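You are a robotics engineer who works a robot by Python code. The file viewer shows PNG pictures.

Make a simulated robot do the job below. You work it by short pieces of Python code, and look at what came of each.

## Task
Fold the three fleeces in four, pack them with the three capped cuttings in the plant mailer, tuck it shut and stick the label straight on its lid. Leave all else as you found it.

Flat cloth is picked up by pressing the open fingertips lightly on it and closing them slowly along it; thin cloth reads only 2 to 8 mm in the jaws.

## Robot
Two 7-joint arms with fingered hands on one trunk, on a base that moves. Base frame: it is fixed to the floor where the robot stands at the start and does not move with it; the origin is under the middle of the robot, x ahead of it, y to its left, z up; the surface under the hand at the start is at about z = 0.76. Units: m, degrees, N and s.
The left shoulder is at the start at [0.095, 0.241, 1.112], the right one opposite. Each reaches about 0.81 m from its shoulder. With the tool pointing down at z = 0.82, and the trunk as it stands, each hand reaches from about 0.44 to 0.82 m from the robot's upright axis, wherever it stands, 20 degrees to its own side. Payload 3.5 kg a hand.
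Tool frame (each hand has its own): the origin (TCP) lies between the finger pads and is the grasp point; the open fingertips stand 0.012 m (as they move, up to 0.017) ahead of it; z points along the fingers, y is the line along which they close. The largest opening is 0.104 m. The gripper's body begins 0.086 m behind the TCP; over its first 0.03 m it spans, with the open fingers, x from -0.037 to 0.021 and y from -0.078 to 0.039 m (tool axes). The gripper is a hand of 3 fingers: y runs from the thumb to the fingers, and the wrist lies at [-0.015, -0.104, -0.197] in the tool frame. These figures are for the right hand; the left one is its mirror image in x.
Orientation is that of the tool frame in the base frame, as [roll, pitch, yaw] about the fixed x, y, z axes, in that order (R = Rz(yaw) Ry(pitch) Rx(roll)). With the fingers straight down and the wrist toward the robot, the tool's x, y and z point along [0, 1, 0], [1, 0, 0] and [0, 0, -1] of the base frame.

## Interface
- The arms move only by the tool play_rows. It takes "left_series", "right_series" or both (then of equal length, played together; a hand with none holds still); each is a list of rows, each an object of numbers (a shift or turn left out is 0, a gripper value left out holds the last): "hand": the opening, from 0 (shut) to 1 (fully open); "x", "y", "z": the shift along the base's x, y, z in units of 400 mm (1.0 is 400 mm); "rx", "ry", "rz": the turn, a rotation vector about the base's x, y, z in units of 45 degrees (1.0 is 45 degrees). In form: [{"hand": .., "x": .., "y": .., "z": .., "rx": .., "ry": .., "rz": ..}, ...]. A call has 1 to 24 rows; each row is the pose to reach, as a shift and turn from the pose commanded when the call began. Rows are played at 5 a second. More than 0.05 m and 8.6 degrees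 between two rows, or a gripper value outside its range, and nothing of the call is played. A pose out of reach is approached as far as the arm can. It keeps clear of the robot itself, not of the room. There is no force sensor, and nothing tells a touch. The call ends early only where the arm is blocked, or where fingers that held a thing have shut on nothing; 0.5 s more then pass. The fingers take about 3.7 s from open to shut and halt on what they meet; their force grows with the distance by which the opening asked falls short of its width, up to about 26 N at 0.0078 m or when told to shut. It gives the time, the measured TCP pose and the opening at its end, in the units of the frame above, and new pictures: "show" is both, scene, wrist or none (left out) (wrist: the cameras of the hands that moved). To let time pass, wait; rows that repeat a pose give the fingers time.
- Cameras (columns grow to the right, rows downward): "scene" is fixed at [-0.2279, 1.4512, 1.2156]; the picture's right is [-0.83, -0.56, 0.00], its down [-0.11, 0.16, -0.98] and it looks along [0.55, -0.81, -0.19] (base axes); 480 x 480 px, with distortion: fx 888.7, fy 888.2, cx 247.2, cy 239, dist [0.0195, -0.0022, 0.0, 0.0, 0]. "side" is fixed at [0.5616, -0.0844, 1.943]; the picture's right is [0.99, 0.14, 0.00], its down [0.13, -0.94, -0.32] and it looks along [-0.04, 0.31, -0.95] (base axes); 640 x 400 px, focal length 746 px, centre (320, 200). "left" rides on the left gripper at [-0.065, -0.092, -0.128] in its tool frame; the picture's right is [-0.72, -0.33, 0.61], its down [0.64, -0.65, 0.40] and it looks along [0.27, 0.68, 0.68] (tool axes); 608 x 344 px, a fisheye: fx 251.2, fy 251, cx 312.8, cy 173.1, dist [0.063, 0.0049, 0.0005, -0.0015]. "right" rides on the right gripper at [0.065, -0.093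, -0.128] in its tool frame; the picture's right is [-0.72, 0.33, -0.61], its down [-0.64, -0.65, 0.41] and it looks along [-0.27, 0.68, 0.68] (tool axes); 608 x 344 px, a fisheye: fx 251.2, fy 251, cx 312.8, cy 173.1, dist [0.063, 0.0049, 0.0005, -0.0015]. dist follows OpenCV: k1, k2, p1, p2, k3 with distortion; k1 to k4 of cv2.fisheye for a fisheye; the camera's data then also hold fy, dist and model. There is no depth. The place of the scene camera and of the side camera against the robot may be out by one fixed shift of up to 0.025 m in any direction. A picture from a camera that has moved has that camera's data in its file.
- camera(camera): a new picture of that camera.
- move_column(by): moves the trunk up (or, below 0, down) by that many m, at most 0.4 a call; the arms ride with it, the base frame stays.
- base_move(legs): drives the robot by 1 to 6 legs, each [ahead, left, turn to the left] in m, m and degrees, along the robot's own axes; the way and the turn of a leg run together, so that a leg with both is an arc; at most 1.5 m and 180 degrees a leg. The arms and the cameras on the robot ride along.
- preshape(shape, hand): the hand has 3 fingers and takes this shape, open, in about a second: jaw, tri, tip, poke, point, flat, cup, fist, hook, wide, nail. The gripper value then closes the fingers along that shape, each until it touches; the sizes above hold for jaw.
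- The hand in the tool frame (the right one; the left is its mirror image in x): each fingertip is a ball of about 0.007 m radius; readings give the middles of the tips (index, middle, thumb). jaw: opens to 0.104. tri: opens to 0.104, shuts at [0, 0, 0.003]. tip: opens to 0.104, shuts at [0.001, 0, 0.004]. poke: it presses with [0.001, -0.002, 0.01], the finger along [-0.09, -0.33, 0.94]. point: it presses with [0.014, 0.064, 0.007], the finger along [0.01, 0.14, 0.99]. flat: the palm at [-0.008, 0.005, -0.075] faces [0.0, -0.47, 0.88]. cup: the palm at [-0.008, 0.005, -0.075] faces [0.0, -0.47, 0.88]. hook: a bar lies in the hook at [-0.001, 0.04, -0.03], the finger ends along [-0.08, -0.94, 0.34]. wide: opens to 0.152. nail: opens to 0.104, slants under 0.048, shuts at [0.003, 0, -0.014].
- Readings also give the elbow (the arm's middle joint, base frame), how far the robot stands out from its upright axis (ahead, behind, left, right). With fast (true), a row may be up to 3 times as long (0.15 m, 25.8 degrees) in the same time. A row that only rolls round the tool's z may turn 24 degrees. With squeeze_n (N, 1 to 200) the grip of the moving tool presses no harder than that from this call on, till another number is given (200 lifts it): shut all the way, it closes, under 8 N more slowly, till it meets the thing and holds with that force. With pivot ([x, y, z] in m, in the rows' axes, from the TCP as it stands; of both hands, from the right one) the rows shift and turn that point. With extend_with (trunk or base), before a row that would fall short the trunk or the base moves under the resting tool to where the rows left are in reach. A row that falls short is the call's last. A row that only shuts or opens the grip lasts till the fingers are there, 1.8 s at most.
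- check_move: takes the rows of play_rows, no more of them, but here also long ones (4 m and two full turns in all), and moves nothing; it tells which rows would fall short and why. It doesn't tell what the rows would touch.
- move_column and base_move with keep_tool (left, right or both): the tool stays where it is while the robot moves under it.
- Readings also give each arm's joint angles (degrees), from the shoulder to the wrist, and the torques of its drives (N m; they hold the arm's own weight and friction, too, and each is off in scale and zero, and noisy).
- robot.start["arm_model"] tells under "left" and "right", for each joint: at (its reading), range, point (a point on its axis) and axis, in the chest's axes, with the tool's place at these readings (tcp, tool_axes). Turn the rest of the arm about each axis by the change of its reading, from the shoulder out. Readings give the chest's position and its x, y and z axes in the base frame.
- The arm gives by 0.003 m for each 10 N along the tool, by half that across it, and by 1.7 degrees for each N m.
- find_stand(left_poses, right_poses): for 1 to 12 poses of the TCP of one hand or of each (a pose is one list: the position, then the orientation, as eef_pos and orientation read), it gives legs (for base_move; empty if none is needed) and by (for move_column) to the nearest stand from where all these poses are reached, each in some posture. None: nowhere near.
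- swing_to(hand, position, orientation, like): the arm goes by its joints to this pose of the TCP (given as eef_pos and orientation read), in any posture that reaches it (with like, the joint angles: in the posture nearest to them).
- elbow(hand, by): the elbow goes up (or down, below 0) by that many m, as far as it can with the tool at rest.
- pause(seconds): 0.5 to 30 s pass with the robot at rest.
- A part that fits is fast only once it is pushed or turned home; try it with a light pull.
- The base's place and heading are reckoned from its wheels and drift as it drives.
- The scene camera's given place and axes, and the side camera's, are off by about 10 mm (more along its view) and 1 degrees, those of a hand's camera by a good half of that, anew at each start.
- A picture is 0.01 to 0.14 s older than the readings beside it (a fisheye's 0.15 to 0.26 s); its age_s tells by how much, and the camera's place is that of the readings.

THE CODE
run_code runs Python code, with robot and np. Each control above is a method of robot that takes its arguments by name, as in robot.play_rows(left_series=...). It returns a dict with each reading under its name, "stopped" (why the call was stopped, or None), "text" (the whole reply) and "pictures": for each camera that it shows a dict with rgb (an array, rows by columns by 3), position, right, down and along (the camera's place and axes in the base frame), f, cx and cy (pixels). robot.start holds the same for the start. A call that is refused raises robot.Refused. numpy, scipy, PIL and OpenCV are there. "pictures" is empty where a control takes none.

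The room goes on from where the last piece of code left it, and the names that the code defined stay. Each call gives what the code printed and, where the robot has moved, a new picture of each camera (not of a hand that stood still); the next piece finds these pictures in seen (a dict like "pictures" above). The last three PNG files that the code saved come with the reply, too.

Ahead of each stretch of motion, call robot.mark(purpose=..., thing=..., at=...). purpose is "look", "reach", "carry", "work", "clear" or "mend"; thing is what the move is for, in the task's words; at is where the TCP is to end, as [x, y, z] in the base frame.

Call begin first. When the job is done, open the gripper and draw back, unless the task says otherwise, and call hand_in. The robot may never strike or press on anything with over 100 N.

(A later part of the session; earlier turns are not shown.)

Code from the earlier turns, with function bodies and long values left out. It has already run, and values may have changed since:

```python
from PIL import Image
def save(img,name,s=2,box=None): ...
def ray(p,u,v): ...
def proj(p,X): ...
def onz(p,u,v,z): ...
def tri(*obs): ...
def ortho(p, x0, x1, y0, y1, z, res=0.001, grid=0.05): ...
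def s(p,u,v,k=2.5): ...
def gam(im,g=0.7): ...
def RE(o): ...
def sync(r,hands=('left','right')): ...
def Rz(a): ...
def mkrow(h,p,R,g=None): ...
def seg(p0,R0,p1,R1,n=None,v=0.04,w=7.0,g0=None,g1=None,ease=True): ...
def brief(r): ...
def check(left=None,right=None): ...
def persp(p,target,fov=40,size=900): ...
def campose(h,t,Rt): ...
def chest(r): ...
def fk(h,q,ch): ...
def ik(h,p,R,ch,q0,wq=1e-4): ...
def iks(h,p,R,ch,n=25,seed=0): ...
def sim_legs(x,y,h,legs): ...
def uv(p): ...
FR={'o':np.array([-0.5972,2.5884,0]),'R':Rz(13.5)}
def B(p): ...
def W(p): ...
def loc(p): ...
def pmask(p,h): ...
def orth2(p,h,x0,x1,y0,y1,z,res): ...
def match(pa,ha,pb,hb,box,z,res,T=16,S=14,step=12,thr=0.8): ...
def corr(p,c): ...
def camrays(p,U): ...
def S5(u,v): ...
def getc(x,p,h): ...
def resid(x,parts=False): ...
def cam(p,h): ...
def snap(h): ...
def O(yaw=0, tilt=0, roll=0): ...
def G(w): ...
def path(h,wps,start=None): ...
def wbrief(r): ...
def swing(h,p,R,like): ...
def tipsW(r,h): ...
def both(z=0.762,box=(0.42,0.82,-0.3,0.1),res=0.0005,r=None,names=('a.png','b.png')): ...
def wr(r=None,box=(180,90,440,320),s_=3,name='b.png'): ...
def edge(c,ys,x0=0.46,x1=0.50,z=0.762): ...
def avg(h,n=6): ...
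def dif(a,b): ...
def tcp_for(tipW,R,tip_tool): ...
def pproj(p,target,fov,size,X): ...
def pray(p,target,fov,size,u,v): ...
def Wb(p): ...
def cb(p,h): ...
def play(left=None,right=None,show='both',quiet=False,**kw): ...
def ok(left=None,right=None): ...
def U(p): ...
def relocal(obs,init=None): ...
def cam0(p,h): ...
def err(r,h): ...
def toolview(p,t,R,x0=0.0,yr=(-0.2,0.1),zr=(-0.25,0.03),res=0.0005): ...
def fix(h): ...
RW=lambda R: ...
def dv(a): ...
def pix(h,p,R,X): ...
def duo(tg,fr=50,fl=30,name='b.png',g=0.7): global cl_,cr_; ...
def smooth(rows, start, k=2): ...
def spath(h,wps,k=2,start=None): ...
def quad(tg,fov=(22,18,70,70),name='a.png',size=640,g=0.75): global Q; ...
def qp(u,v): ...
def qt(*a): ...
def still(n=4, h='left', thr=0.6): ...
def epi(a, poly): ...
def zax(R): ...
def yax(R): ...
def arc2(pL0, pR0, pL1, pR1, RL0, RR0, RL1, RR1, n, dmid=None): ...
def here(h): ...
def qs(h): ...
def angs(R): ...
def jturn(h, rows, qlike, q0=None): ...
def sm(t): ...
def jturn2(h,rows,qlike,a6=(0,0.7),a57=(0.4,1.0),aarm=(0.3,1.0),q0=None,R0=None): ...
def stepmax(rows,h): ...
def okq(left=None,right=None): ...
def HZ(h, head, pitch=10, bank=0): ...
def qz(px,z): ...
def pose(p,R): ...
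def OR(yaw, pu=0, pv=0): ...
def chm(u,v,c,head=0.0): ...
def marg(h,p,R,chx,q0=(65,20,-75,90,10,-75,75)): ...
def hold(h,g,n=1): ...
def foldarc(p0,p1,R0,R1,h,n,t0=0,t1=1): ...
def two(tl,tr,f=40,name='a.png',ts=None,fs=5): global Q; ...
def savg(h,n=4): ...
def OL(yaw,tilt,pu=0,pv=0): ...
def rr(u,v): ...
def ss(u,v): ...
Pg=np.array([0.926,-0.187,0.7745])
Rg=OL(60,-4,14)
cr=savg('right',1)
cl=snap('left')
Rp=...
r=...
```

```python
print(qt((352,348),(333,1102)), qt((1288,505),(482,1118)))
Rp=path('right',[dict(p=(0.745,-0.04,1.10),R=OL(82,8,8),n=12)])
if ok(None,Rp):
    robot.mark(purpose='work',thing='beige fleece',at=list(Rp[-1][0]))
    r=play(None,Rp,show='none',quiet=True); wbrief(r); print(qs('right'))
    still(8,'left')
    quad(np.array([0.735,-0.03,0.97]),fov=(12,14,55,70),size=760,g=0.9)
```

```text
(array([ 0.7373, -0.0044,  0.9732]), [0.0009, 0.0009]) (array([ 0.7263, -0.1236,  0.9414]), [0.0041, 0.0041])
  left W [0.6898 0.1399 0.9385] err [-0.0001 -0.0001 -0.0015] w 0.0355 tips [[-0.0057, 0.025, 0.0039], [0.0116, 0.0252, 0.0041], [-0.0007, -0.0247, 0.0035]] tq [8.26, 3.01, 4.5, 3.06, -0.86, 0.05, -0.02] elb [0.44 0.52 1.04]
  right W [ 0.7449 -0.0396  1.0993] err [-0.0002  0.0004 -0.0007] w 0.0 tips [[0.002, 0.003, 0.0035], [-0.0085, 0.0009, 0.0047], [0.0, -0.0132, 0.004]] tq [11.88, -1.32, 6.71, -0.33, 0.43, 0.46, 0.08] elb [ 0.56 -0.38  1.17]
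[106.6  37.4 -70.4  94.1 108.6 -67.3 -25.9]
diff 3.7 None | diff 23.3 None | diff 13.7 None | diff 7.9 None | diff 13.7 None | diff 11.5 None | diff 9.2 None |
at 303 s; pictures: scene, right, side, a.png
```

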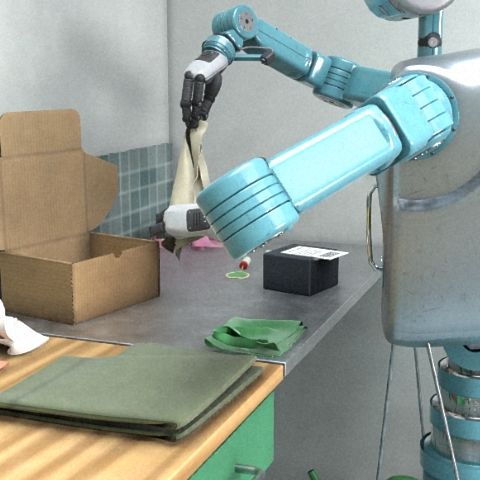

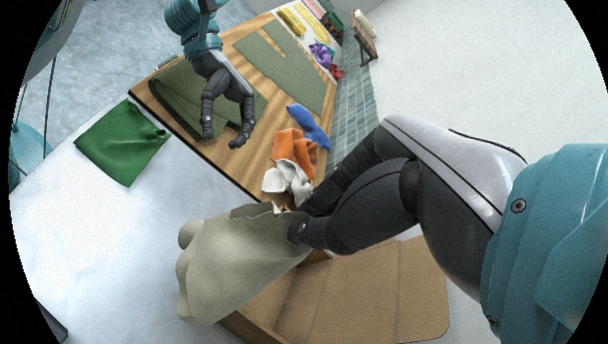

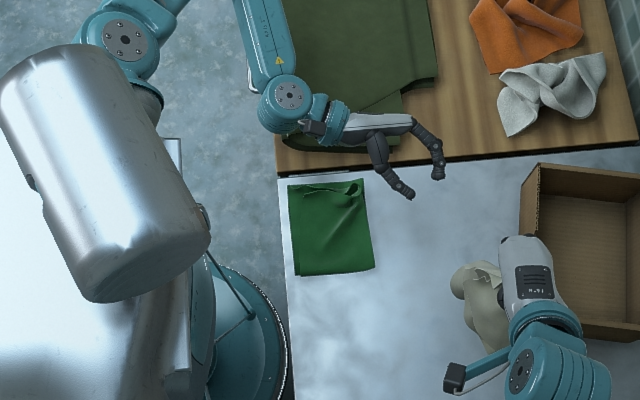

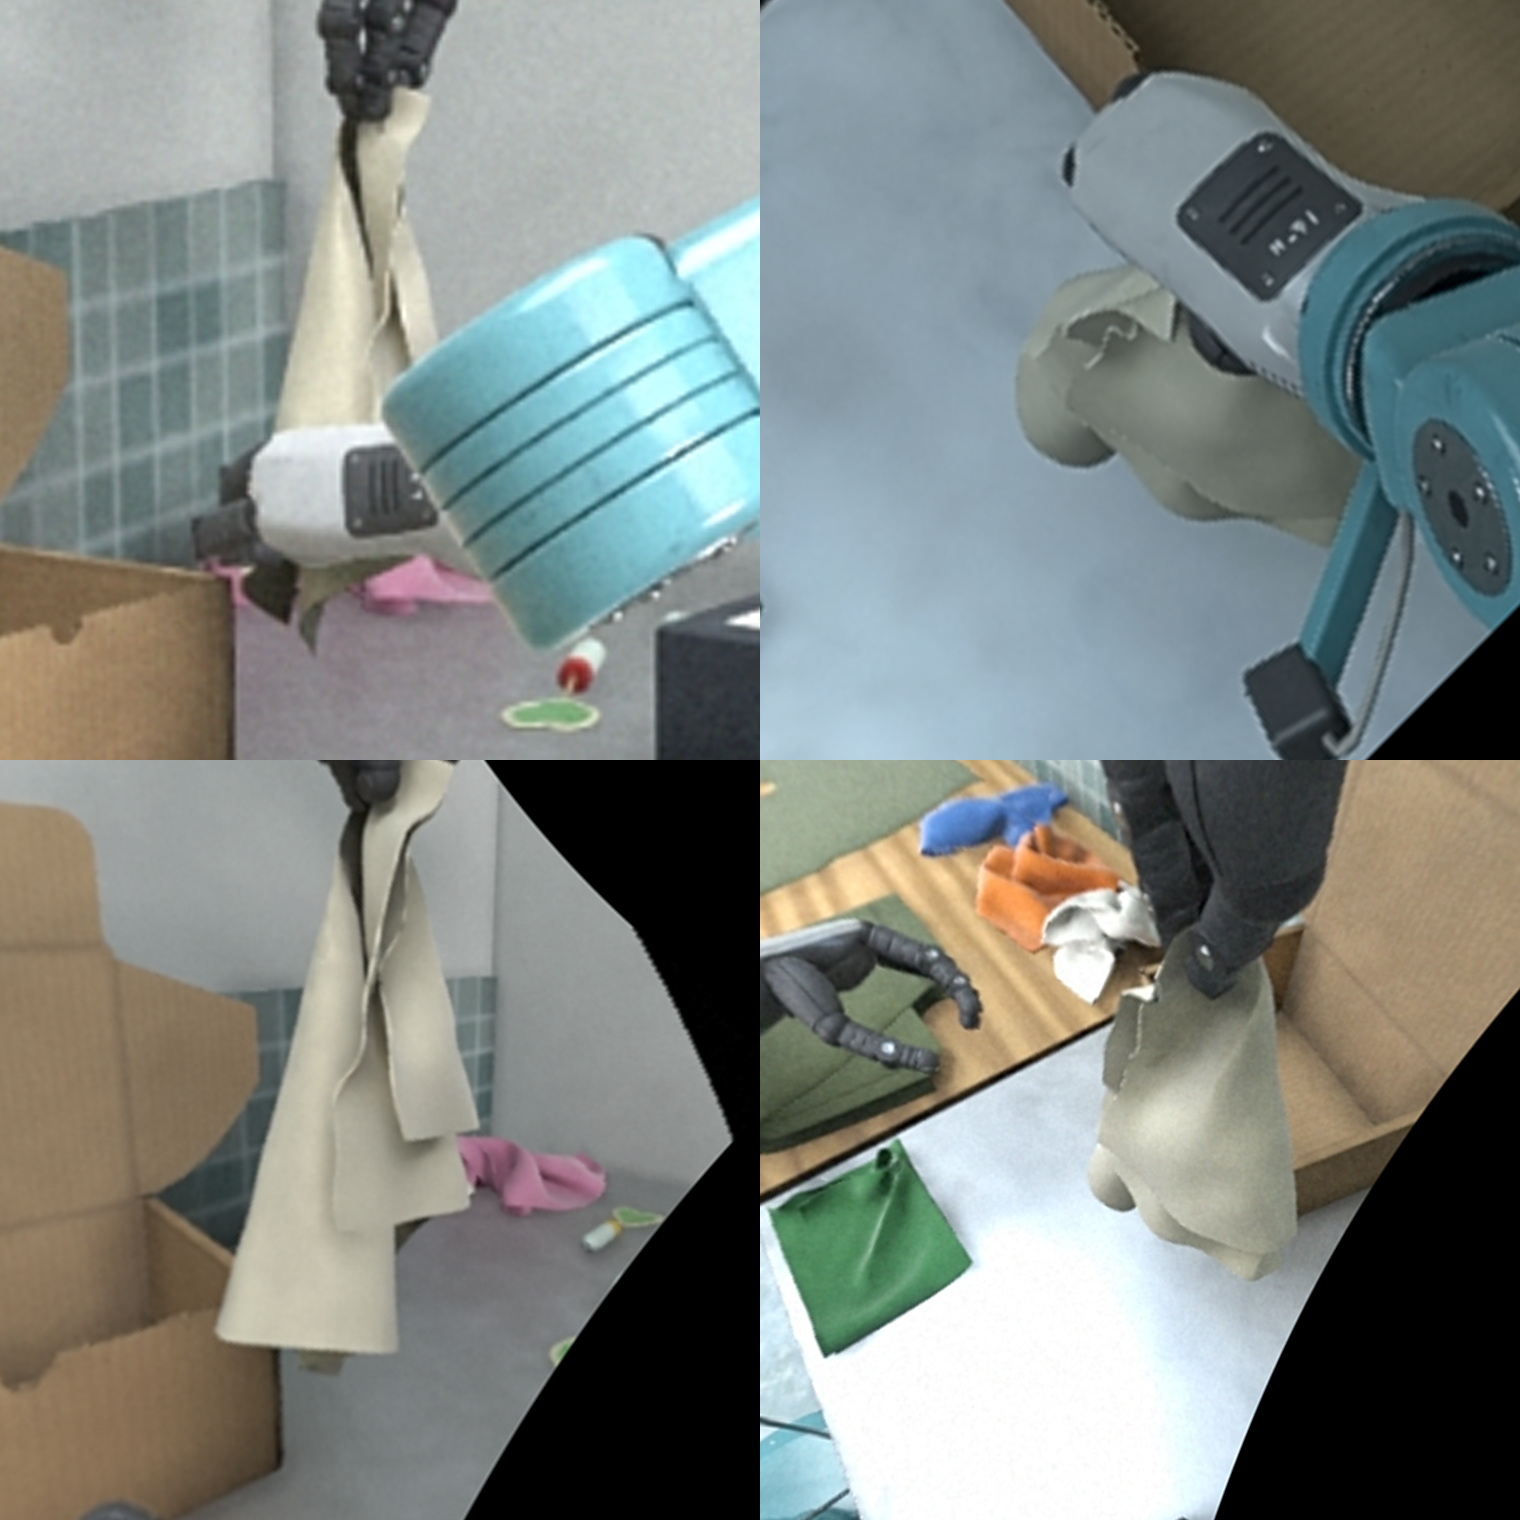

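```python
C1=qt((407,1140),(1070,407),(1097,1143)); print('corner',C1)
print('2nd corner',qt((340,1230),(1035,355)))
print('2nd hem',qt((335,1098),(1060,325)))
print('1st hem',qt((380,985),(1090,367)), qt((380,985),(1125,1075)))
for px in ((1110,432),(1150,467),(1200,495),(1230,510)): print(px,np.round(qz(px,C1[0][2]-0.005),3))
quad(C1[0],fov=(6,7,26,36),size=760,g=1.0)
```

```text
corner (array([ 0.7137, -0.0204,  0.975 ]), [0.0007, 0.0016, 0.0014])
2nd corner (array([0.7236, 0.0059, 0.9478]), [0.0009, 0.0009])
2nd hem (array([ 0.7292, -0.0017,  0.991 ]), [0.0014, 0.0014])
1st hem (array([ 0.7206, -0.0222,  1.0265]), [0.0061, 0.0061]) (array([ 0.7301, -0.0269,  1.0264]), [0.0021, 0.0021])
(1110, 432) [ 0.715 -0.034  0.97 ]
(1150, 467) [ 0.714 -0.051  0.97 ]
(1200, 495) [ 0.718 -0.07   0.97 ]
(1230, 510) [ 0.72 -0.08  0.97]
at 303 s; pictures: a.png
```

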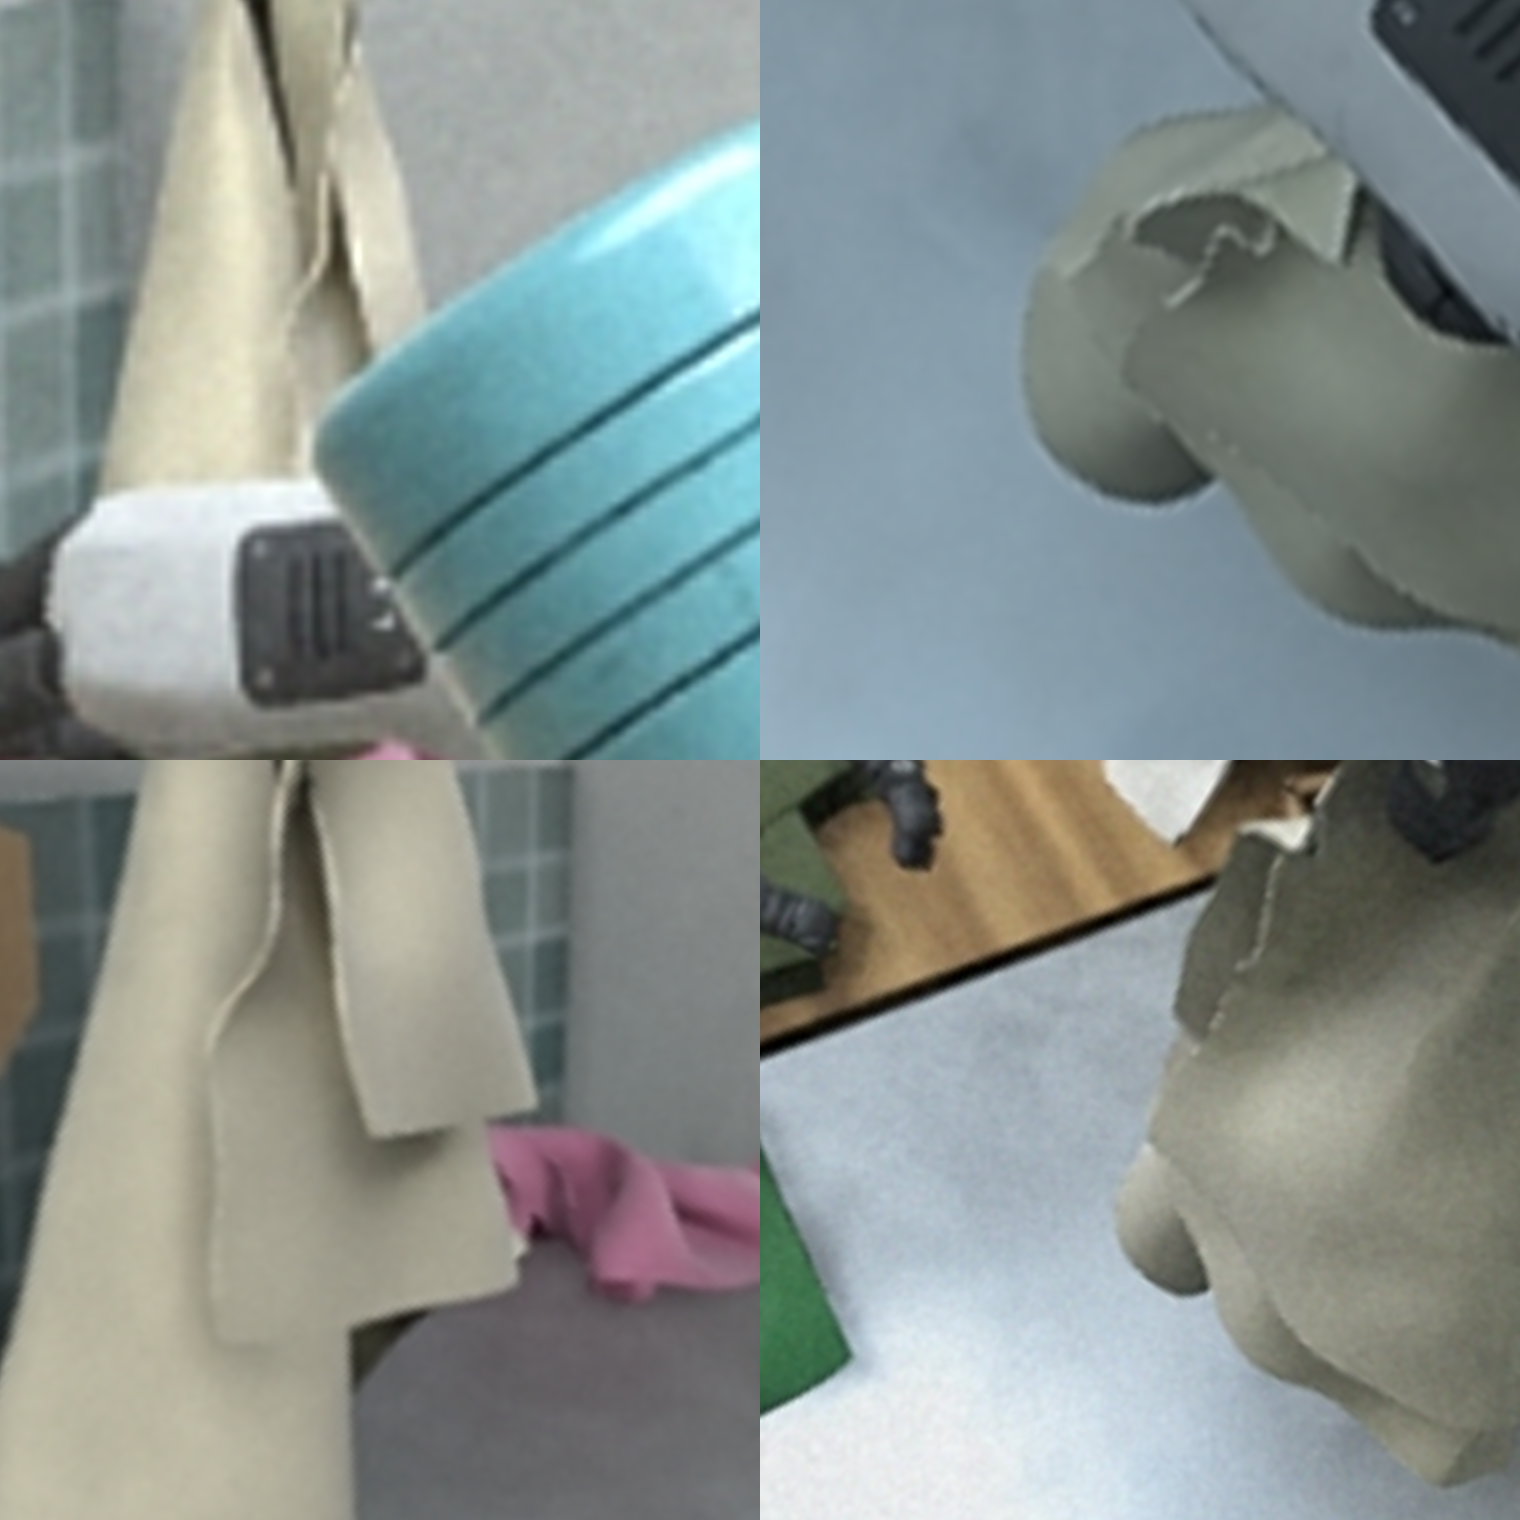

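```python
Pg=np.array([0.716,-0.035,0.987]); Rg=HZ('left',-60,10)
pre=Pg-0.055*zax(Rg)
Lp=spath('left',[dict(p=pre,R=Rg,n=7,g0=G(0.035),g1=G(0.02)),dict(p=Pg,n=7)],k=1)
if ok(Lp,None):
    robot.mark(purpose='reach',thing='beige fleece',at=list(B(Pg)))
    r=play(Lp,None,show='none',quiet=True); wbrief(r); print(qs('left'))
    still(2,'left')
    quad(Pg,fov=(6,8,40,40),size=700,g=0.9)
```

```text
left W [ 0.7164 -0.035   0.9852] err [ 0.0004  0.0001 -0.0018] w 0.0205 tips [[-0.0058, 0.0165, 0.0037], [0.0105, 0.0182, 0.004], [0.0004, -0.0181, 0.0021]] tq [9.98, -1.47, 4.31, 3.87, -0.91, 0.44, 0.01] elb [0.5  0.35 0.92]
  right W [ 0.745  -0.0395  1.0991] err [-0.0001  0.0005 -0.0009] w 0.0 tips [[0.002, 0.003, 0.0035], [-0.0085, 0.0009, 0.0047], [0.0, -0.0132, 0.004]] tq [11.98, -0.36, 6.44, 0.14, 0.34, 0.58, 0.04] elb [ 0.56 -0.38  1.17]
[ 53.3  21.5 -73.4 125.8 -23.5 -71.7 149.6]
diff 22.0 None |
at 308 s; pictures: scene, left, side, a.png
```

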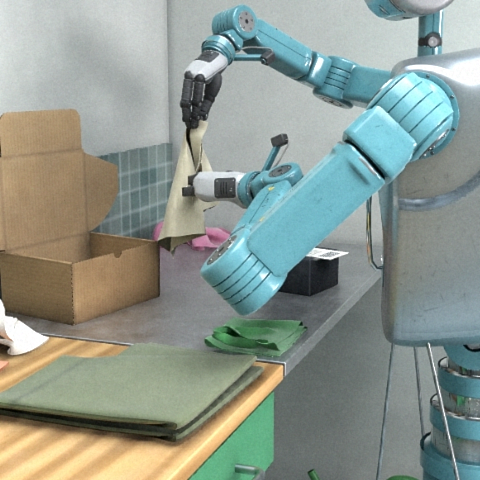

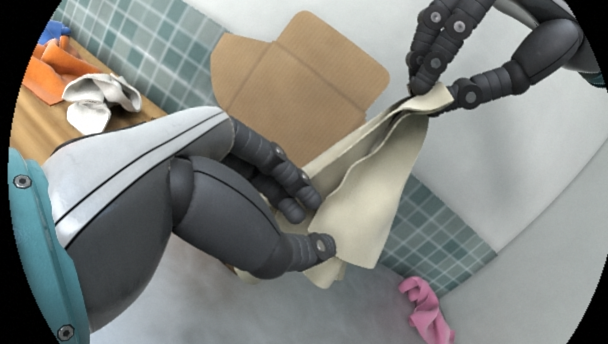

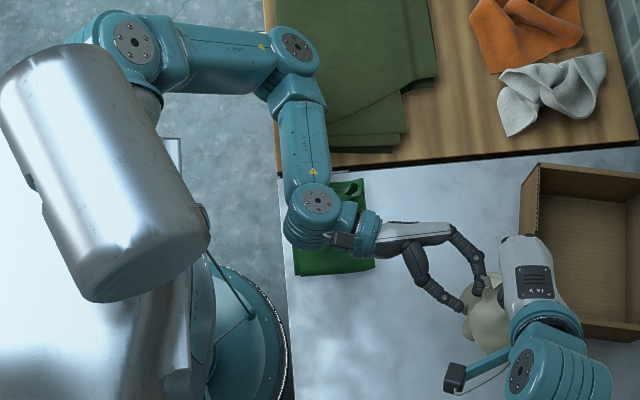

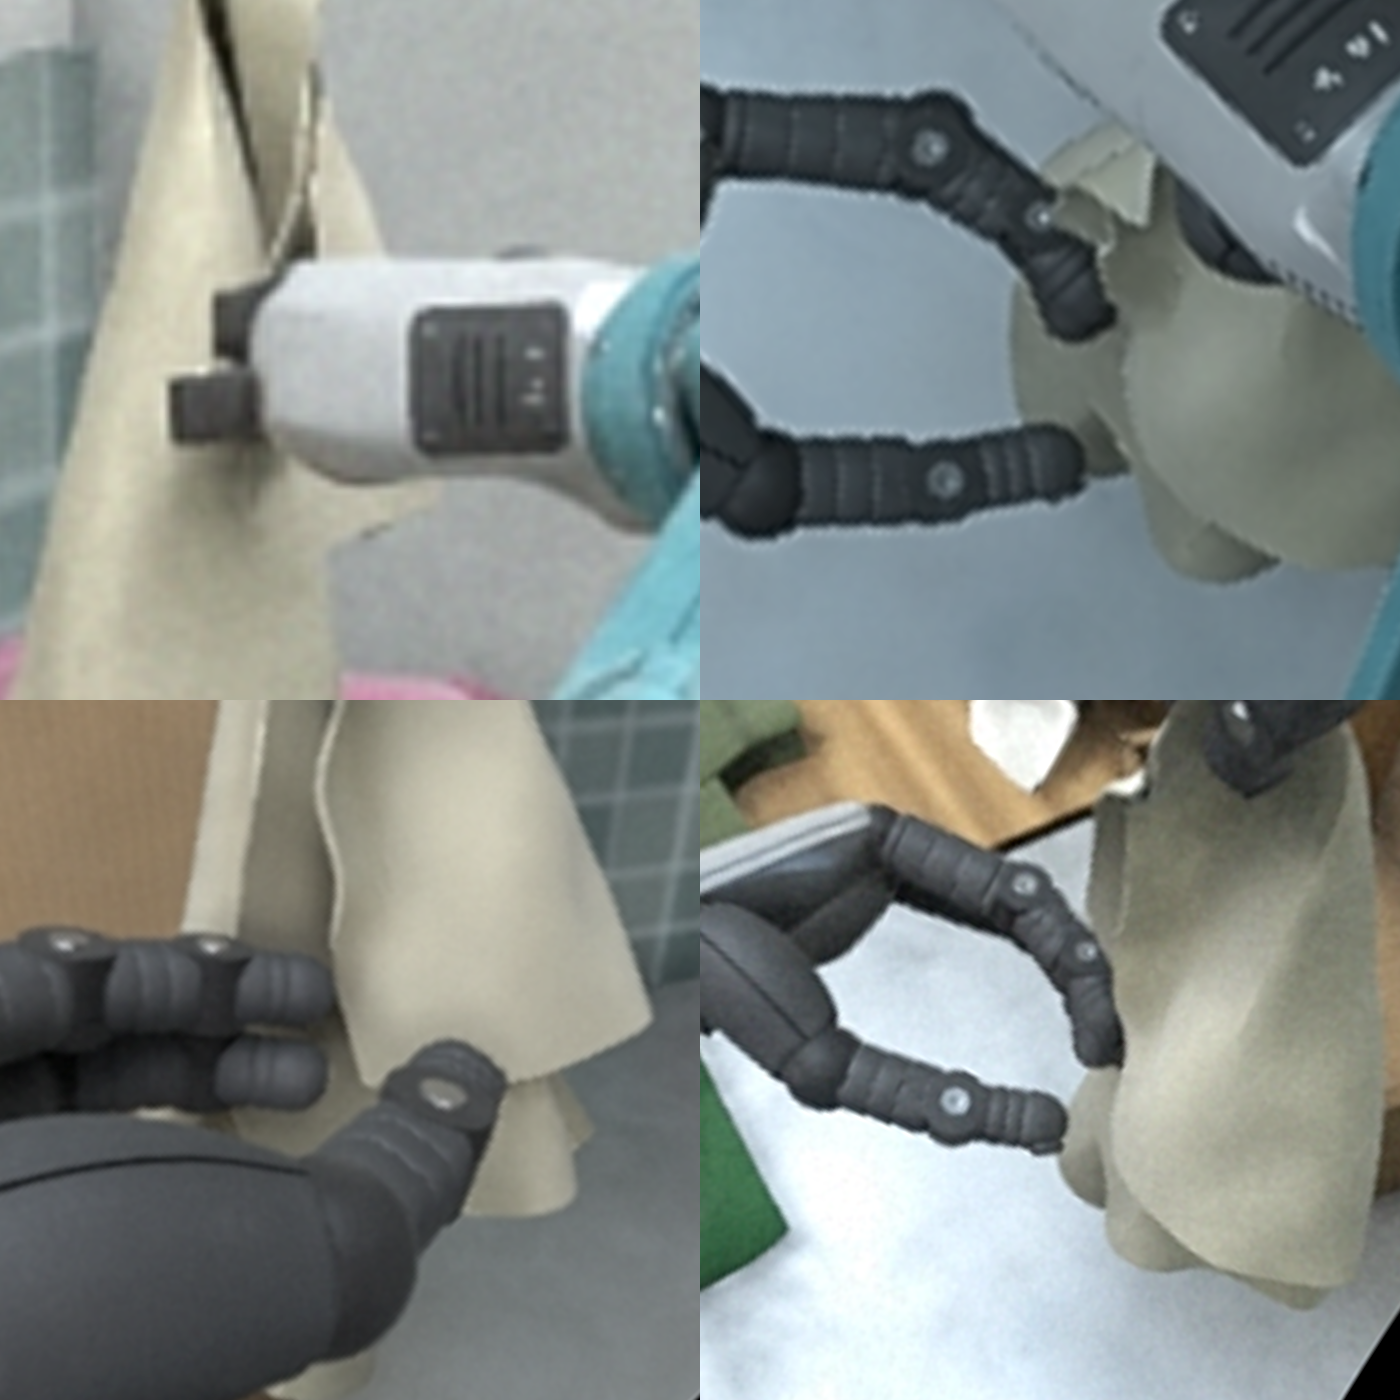

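```python
Rg=HZ('left',-35,8); ft=np.array([0.002,0.017,0.004])
P0=tcp_for(np.array([0.712,0.002,0.986]),Rg,ft); print(P0)
Lp=path('left',[dict(p=P0,R=Rg,n=6)])
if ok(Lp,None):
    robot.mark(purpose='mend',thing='beige fleece',at=list(B(Pg)))
    r=play(Lp,None,show='none',quiet=True); wbrief(r); print(qs('left'),tipsW(r,'left'))
    still(6,'left')
    quad(np.array([0.715,-0.02,0.985]),fov=(6,8,40,40),size=700,g=0.9)
```

```text
[ 0.6992 -0.0098  0.9885]
  left W [ 0.6992 -0.0094  0.987 ] err [-0.0002  0.0003 -0.0015] w 0.0205 tips [[-0.0058, 0.0165, 0.0037], [0.0105, 0.0182, 0.004], [0.0004, -0.0181, 0.0021]] tq [8.66, -3.68, 3.3, 3.88, -0.81, 0.47, 0.01] elb [0.48 0.28 0.89]
  right W [ 0.7449 -0.0394  1.0993] err [-0.0003  0.0006 -0.0007] w 0.0 tips [[0.002, 0.003, 0.0035], [-0.0085, 0.0009, 0.0047], [0.0, -0.0132, 0.004]] tq [11.94, -0.21, 5.72, -0.07, 0.32, 0.63, -0.04] elb [ 0.56 -0.38  1.17]
[ 45.8   7.1 -76.6 122.3 -47.  -99.5 148.3] [[ 0.7122  0.0016  0.9922]
 [ 0.7116  0.004   0.976 ]
 [ 0.6905 -0.0255  0.9863]]
diff 30.1 None | diff 19.8 None | diff 21.4 None | diff 20.4 None | diff 25.5 None |
at 310 s; pictures: scene, left, side, a.png
```

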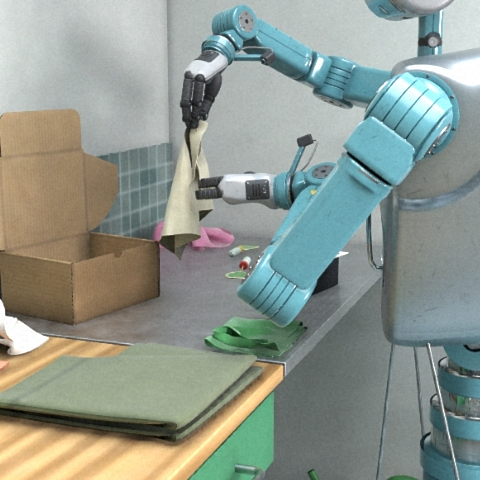

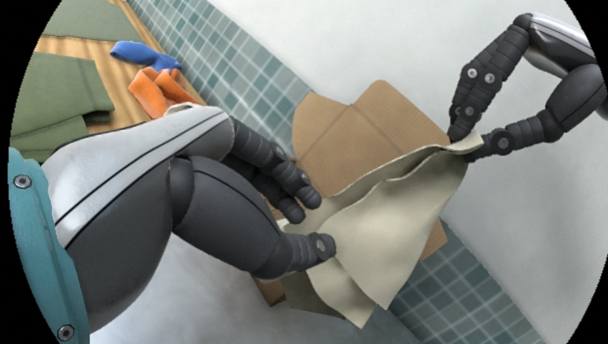

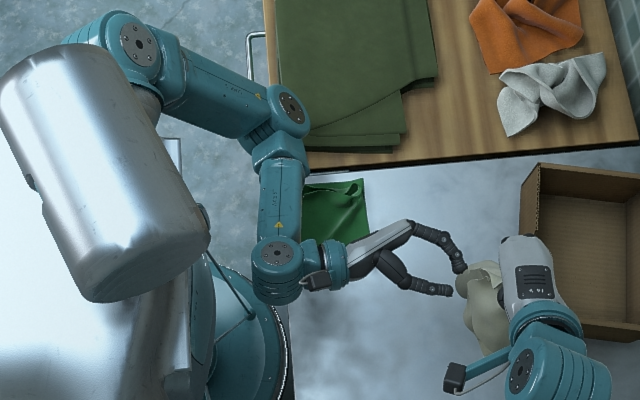

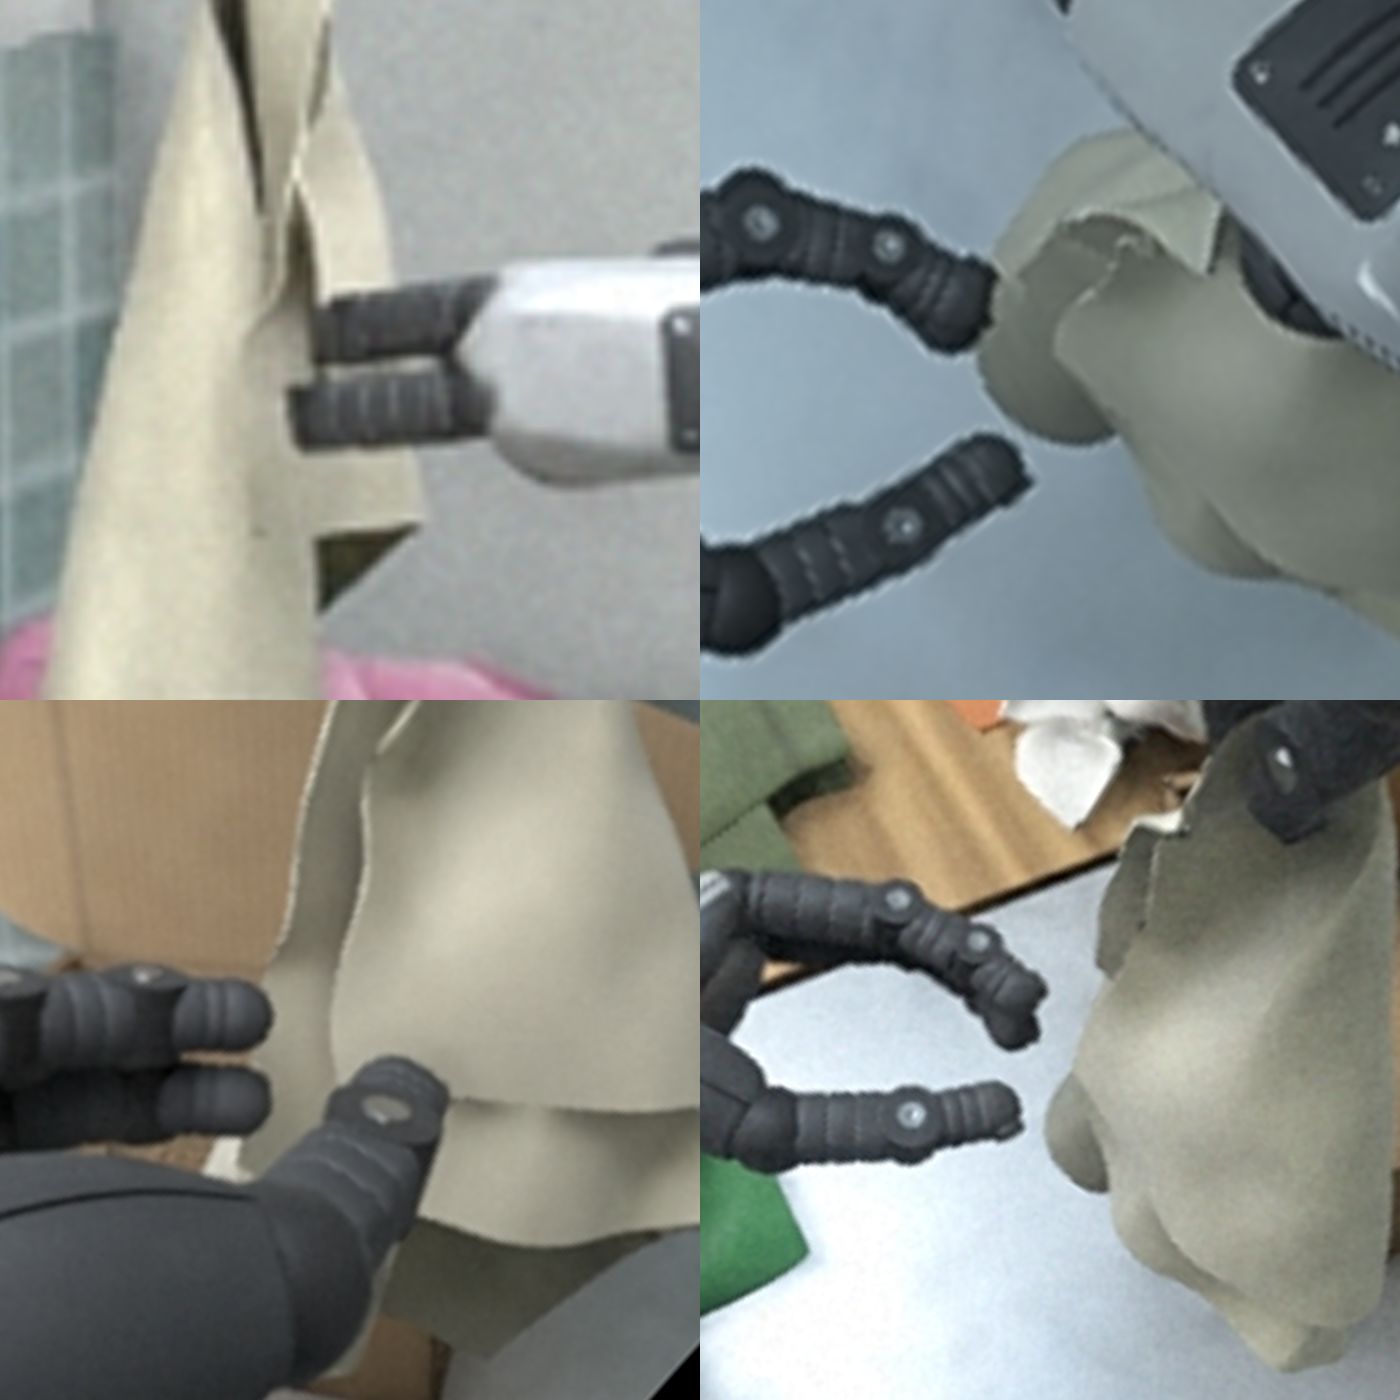

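```python
print('corner',qt((1060,345),(1075,1072)), qt((1060,345),(340,1075)))
print('edge',qt((1090,297),(345,955)))
print('2nd edge',qt((1030,250),(277,950)), qt((1000,290),(1030,1170)) if False else '')
for px in ((1110,395),(1150,450)): print(px,np.round(qz(px,0.972),3))
```

```text
corner (array([ 0.7236, -0.0167,  0.9617]), [0.0016, 0.0016]) (array([ 0.7188, -0.0187,  0.9772]), [0.0006, 0.0006])
edge (array([ 0.7253, -0.0201,  0.9997]), [0.0011, 0.0011])
2nd edge (array([ 0.7235, -0.0064,  1.0016]), [0.0001, 0.0001]) 
(1110, 395) [ 0.719 -0.033  0.972]
(1150, 450) [ 0.717 -0.046  0.972]
at 310 s; pictures: none, as the robot has not moved
```

```python
Rg=HZ('left',-40,8)
Lp=spath('left',[dict(p=tcp_for(np.array(p),Rg,ft),R=Rg,n=n) for p,n in (((0.724,-0.012,0.986),2),((0.731,-0.028,0.986),2),((0.732,-0.050,0.986),3))],k=1)
if ok(Lp,None):
    r=play(Lp,None,show='none',quiet=True); wbrief(r); print(qs('left'),tipsW(r,'left'))
    still(2,'left')
    quad(here('left'),fov=(6,8,40,40),size=700,g=0.9)
```

```text
left W [ 0.7189 -0.0604  0.9873] err [ 0.0006  0.0004 -0.0012] w 0.0205 tips [[-0.0058, 0.0165, 0.0037], [0.0105, 0.0182, 0.004], [0.0004, -0.0181, 0.0021]] tq [9.26, -3.99, 3.27, 4.55, -0.9, 0.36, -0.06] elb [0.49 0.25 0.9 ]
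  right W [ 0.745  -0.0396  1.0992] err [-0.0001  0.0004 -0.0008] w 0.0 tips [[0.002, 0.003, 0.0035], [-0.0085, 0.0009, 0.0047], [0.0, -0.0132, 0.004]] tq [12.3, -0.95, 6.72, 0.21, 0.36, 0.66, 0.06] elb [ 0.56 -0.38  1.17]
[ 48.6   1.8 -75.8 113.5 -42.8 -92.7 150. ] [[ 0.7329 -0.0505  0.9925]
 [ 0.7325 -0.0481  0.9763]
 [ 0.7088 -0.0756  0.9867]]
diff 32.8 None |
at 312 s; pictures: scene, left, side, a.png
```

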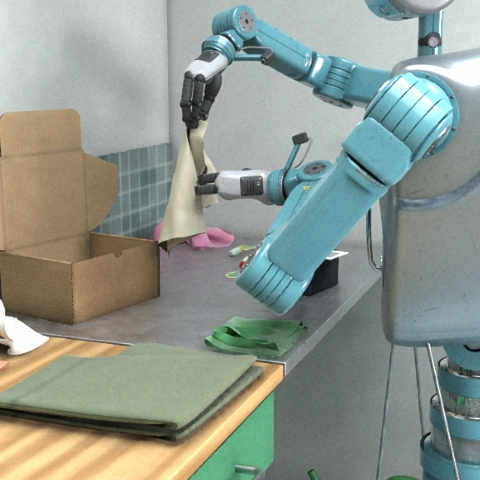

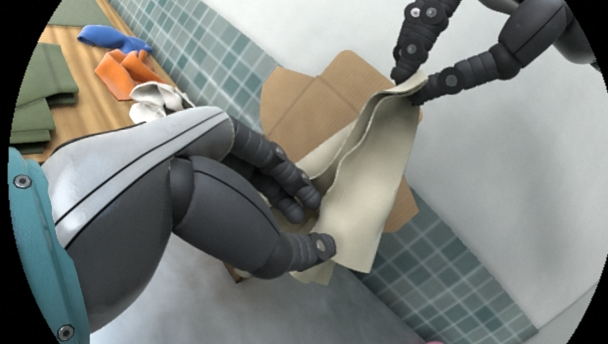

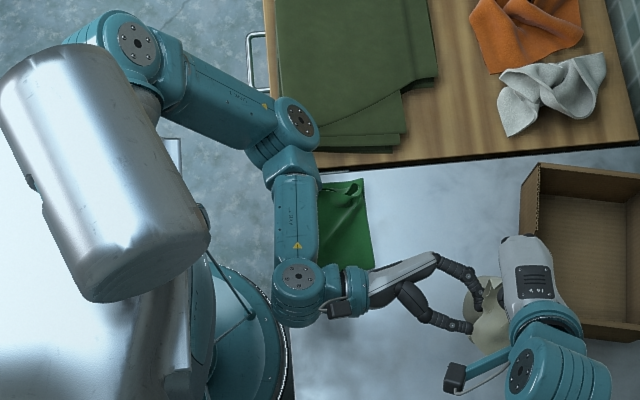

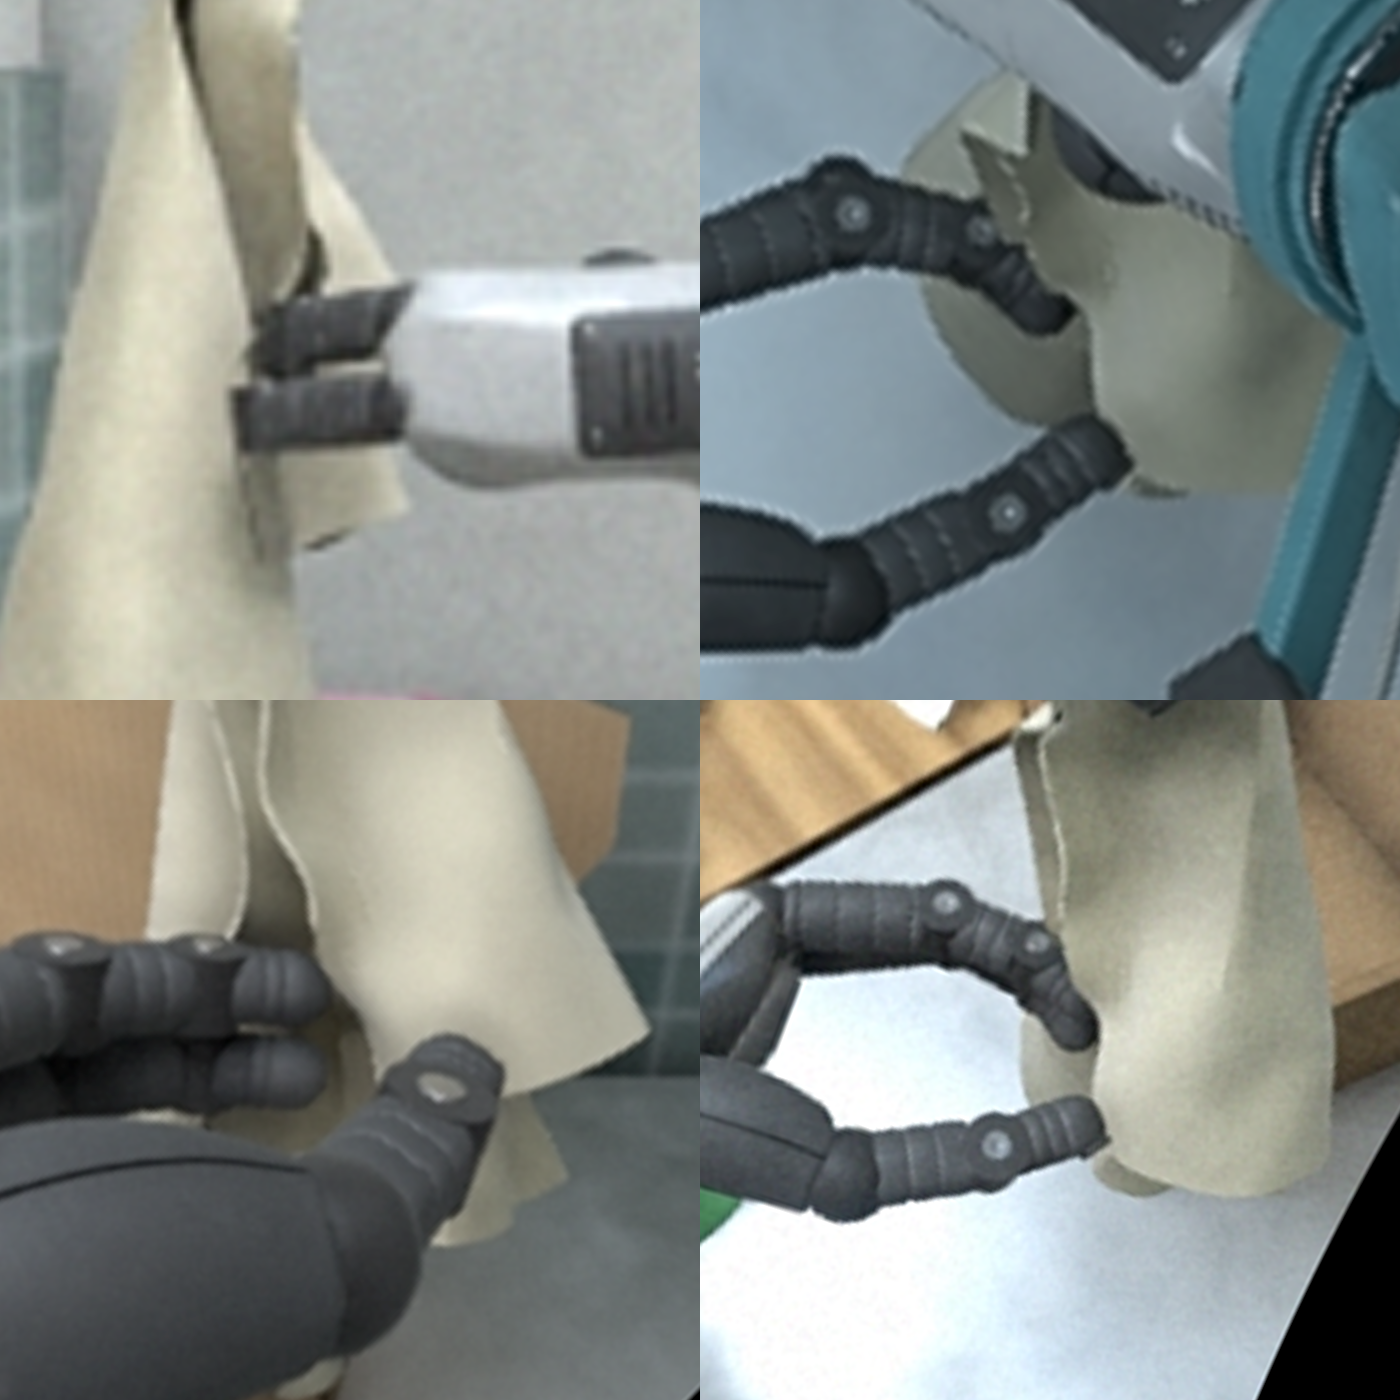

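```python
P1=here('left')+0.009*zax(Rg)
Lp=path('left',[dict(p=P1,n=2)])
Lp+=path('left',[dict(p=P1+0.003*zax(Rg),n=3,g0=G(0.02),g1=G(0.006),ease=False)],start=Lp[-1]); Lp+=[(Lp[-1][0],Lp[-1][1],0.0)]*2
r=play(Lp,None,show='none',quiet=True,squeeze_n=15); wbrief(r); print(tipsW(r,'left'))
still(2,'left')
quad(here('left'),fov=(6,8,40,40),size=700,g=0.9)
```

```text
left W [ 0.7273 -0.068   0.9856] err [-0.0001  0.0003 -0.0013] w 0.0 tips [[-0.0037, 0.0002, 0.0032], [0.0123, -0.0002, 0.0038], [0.0026, -0.0047, 0.0043]] tq [9.69, -4.35, 3.38, 4.25, -0.9, 0.38, -0.01] elb [0.5  0.24 0.9 ]
  right W [ 0.7451 -0.0394  1.0991] err [-0.0001  0.0006 -0.0009] w 0.0 tips [[0.002, 0.003, 0.0035], [-0.0085, 0.0009, 0.0047], [0.0, -0.0132, 0.004]] tq [12.3, -0.32, 5.99, -0.25, 0.33, 0.55, 0.06] elb [ 0.56 -0.38  1.17]
[[ 0.7303 -0.0702  0.9888]
 [ 0.7288 -0.0695  0.9729]
 [ 0.7273 -0.0741  0.9824]]
diff 11.2 None |
at 316 s; pictures: scene, left, side, a.png
```

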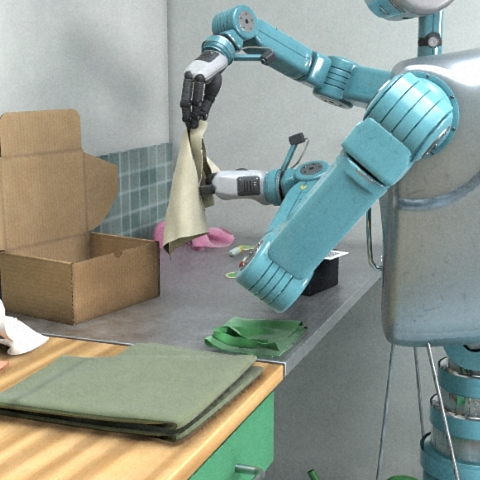

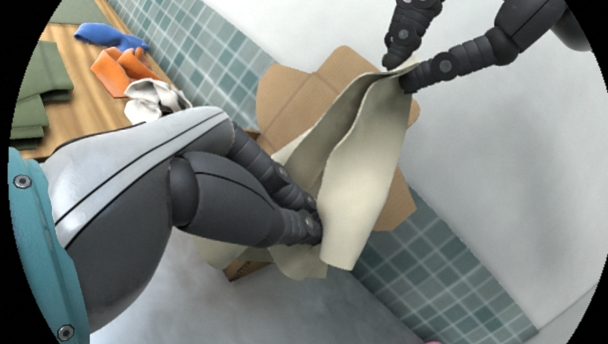

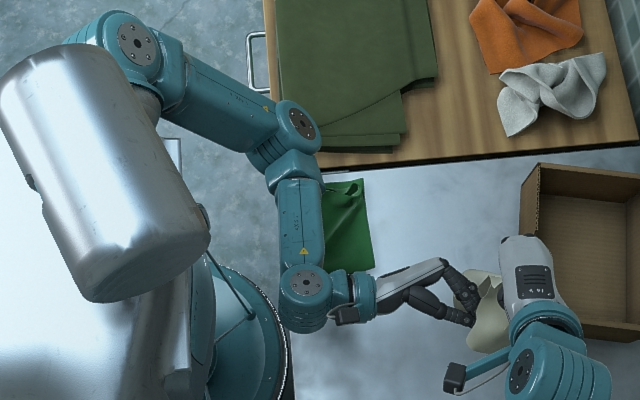

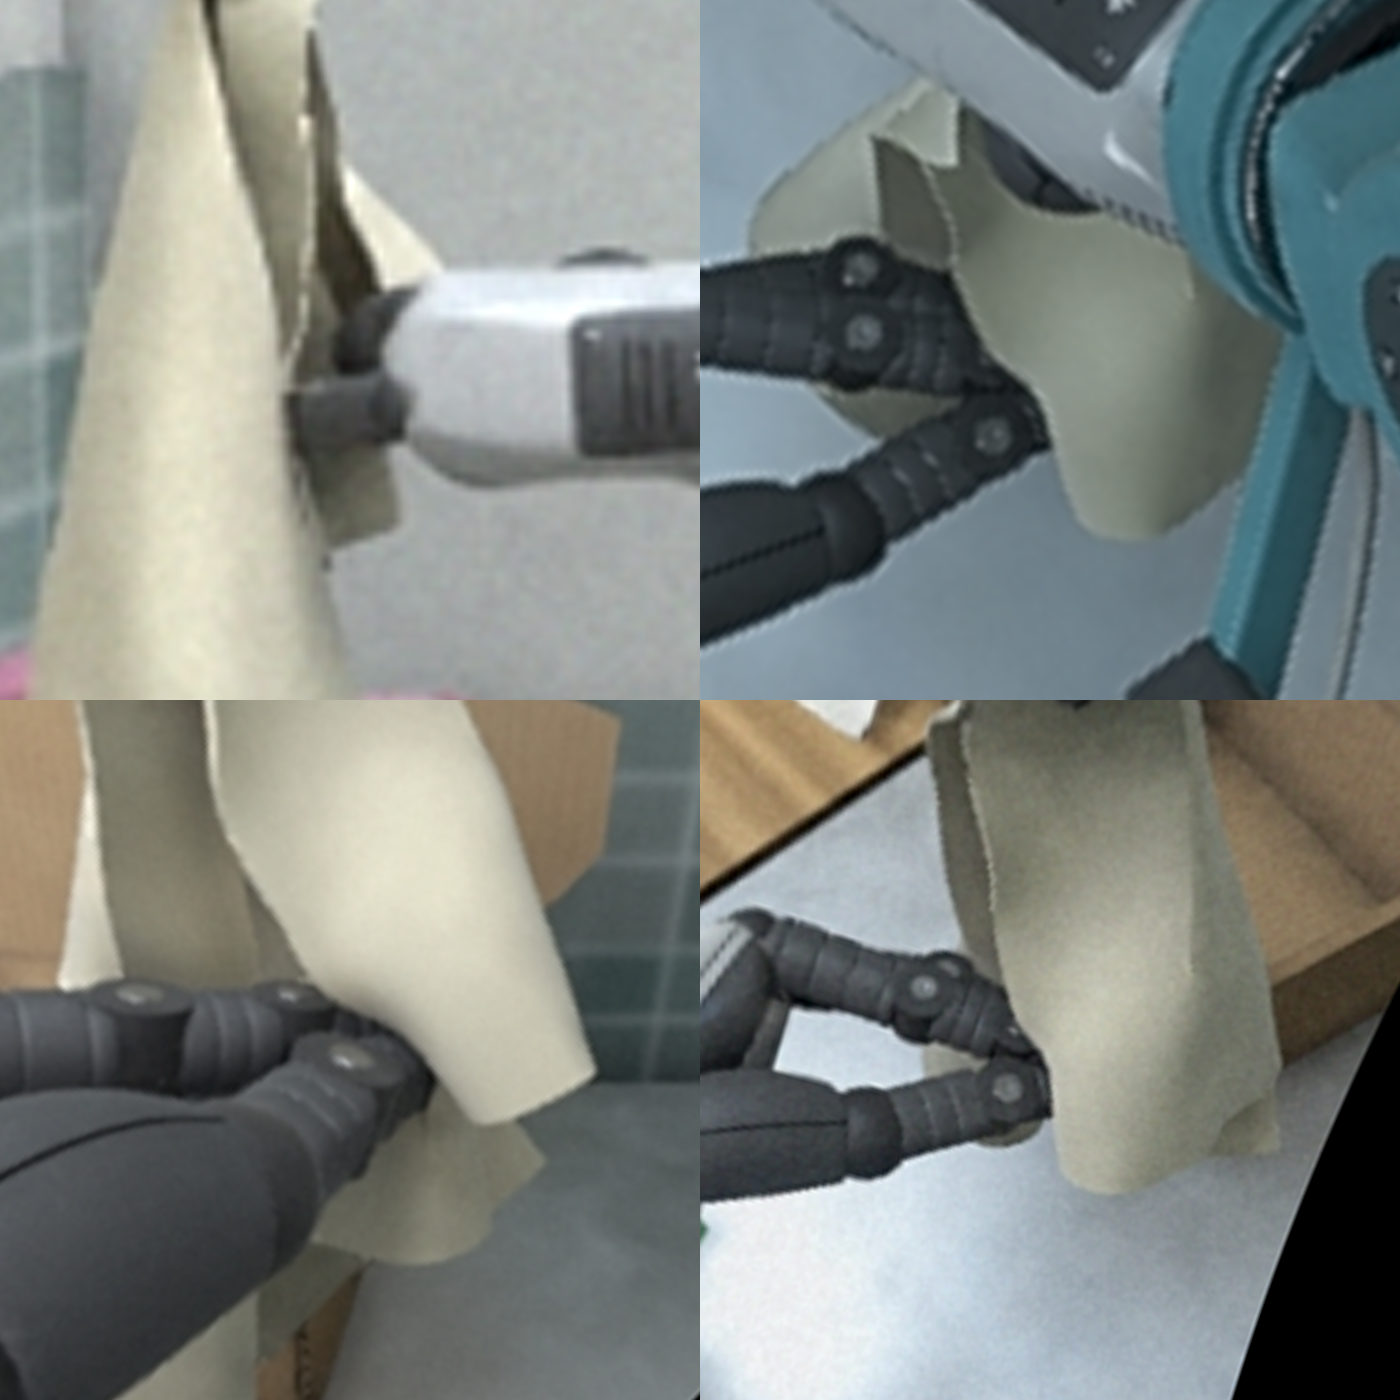

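```python
Lp=spath('left',[dict(p=(0.695,0.0,0.98),R=HZ('left',-45,5),n=4),dict(p=(0.675,0.05,0.95),R=HZ('left',-55,0),n=5,g0=0,g1=G(0.035))],k=1)
for pz,R_ in (((0.73,-0.06,1.22),OL(82,8,8)),((0.73,-0.06,1.22),OL(82,20,15)),((0.73,-0.06,1.19),OL(82,8,8))):
    Rp=hold('right',None,2)+path('right',[dict(p=pz,R=R_,n=9)])
    v=okq(Lp,Rp); print(v)
    if v[0]: break
robot.mark(purpose='mend',thing='beige fleece',at=list(Lp[-1][0]))
r=play(Lp,Rp,show='none',quiet=True); wbrief(r); print(qs('left'),qs('right'))
still(8,'left')
quad(np.array([0.74,-0.06,1.0]),fov=(11,14,60,70),size=760,g=0.8)
```

```text
(True, '')
  left W [0.6755 0.0504 0.9478] err [ 0.0004  0.0005 -0.0022] w 0.0345 tips [[-0.0058, 0.0253, 0.0034], [0.0107, 0.0239, 0.0035], [0.0009, -0.0245, 0.0036]] tq [7.25, 0.48, 3.15, 5.08, -0.82, 0.17, -0.06] elb [0.41 0.42 0.9 ]
  right W [ 0.7306 -0.0599  1.219 ] err [ 0.0005  0.0002 -0.001 ] w 0.0 tips [[0.002, 0.003, 0.0035], [-0.0085, 0.0009, 0.0047], [0.0, -0.0132, 0.004]] tq [11.76, -1.17, 5.33, 0.04, 0.24, 0.64, 0.03] elb [ 0.56 -0.36  1.23]
[ 32.5  35.8 -70.1 132.1 -50.1 -61.6 165.6] [119.1  33.5 -64.9  81.7 116.1 -81.2 -25.5]
diff 46.3 None | diff 27.4 None | diff 3.2 None | diff 15.9 None | diff 16.2 None | diff 5.2 None | diff 6.7 None |
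at 320 s; pictures: scene, right, left, side, a.png
```

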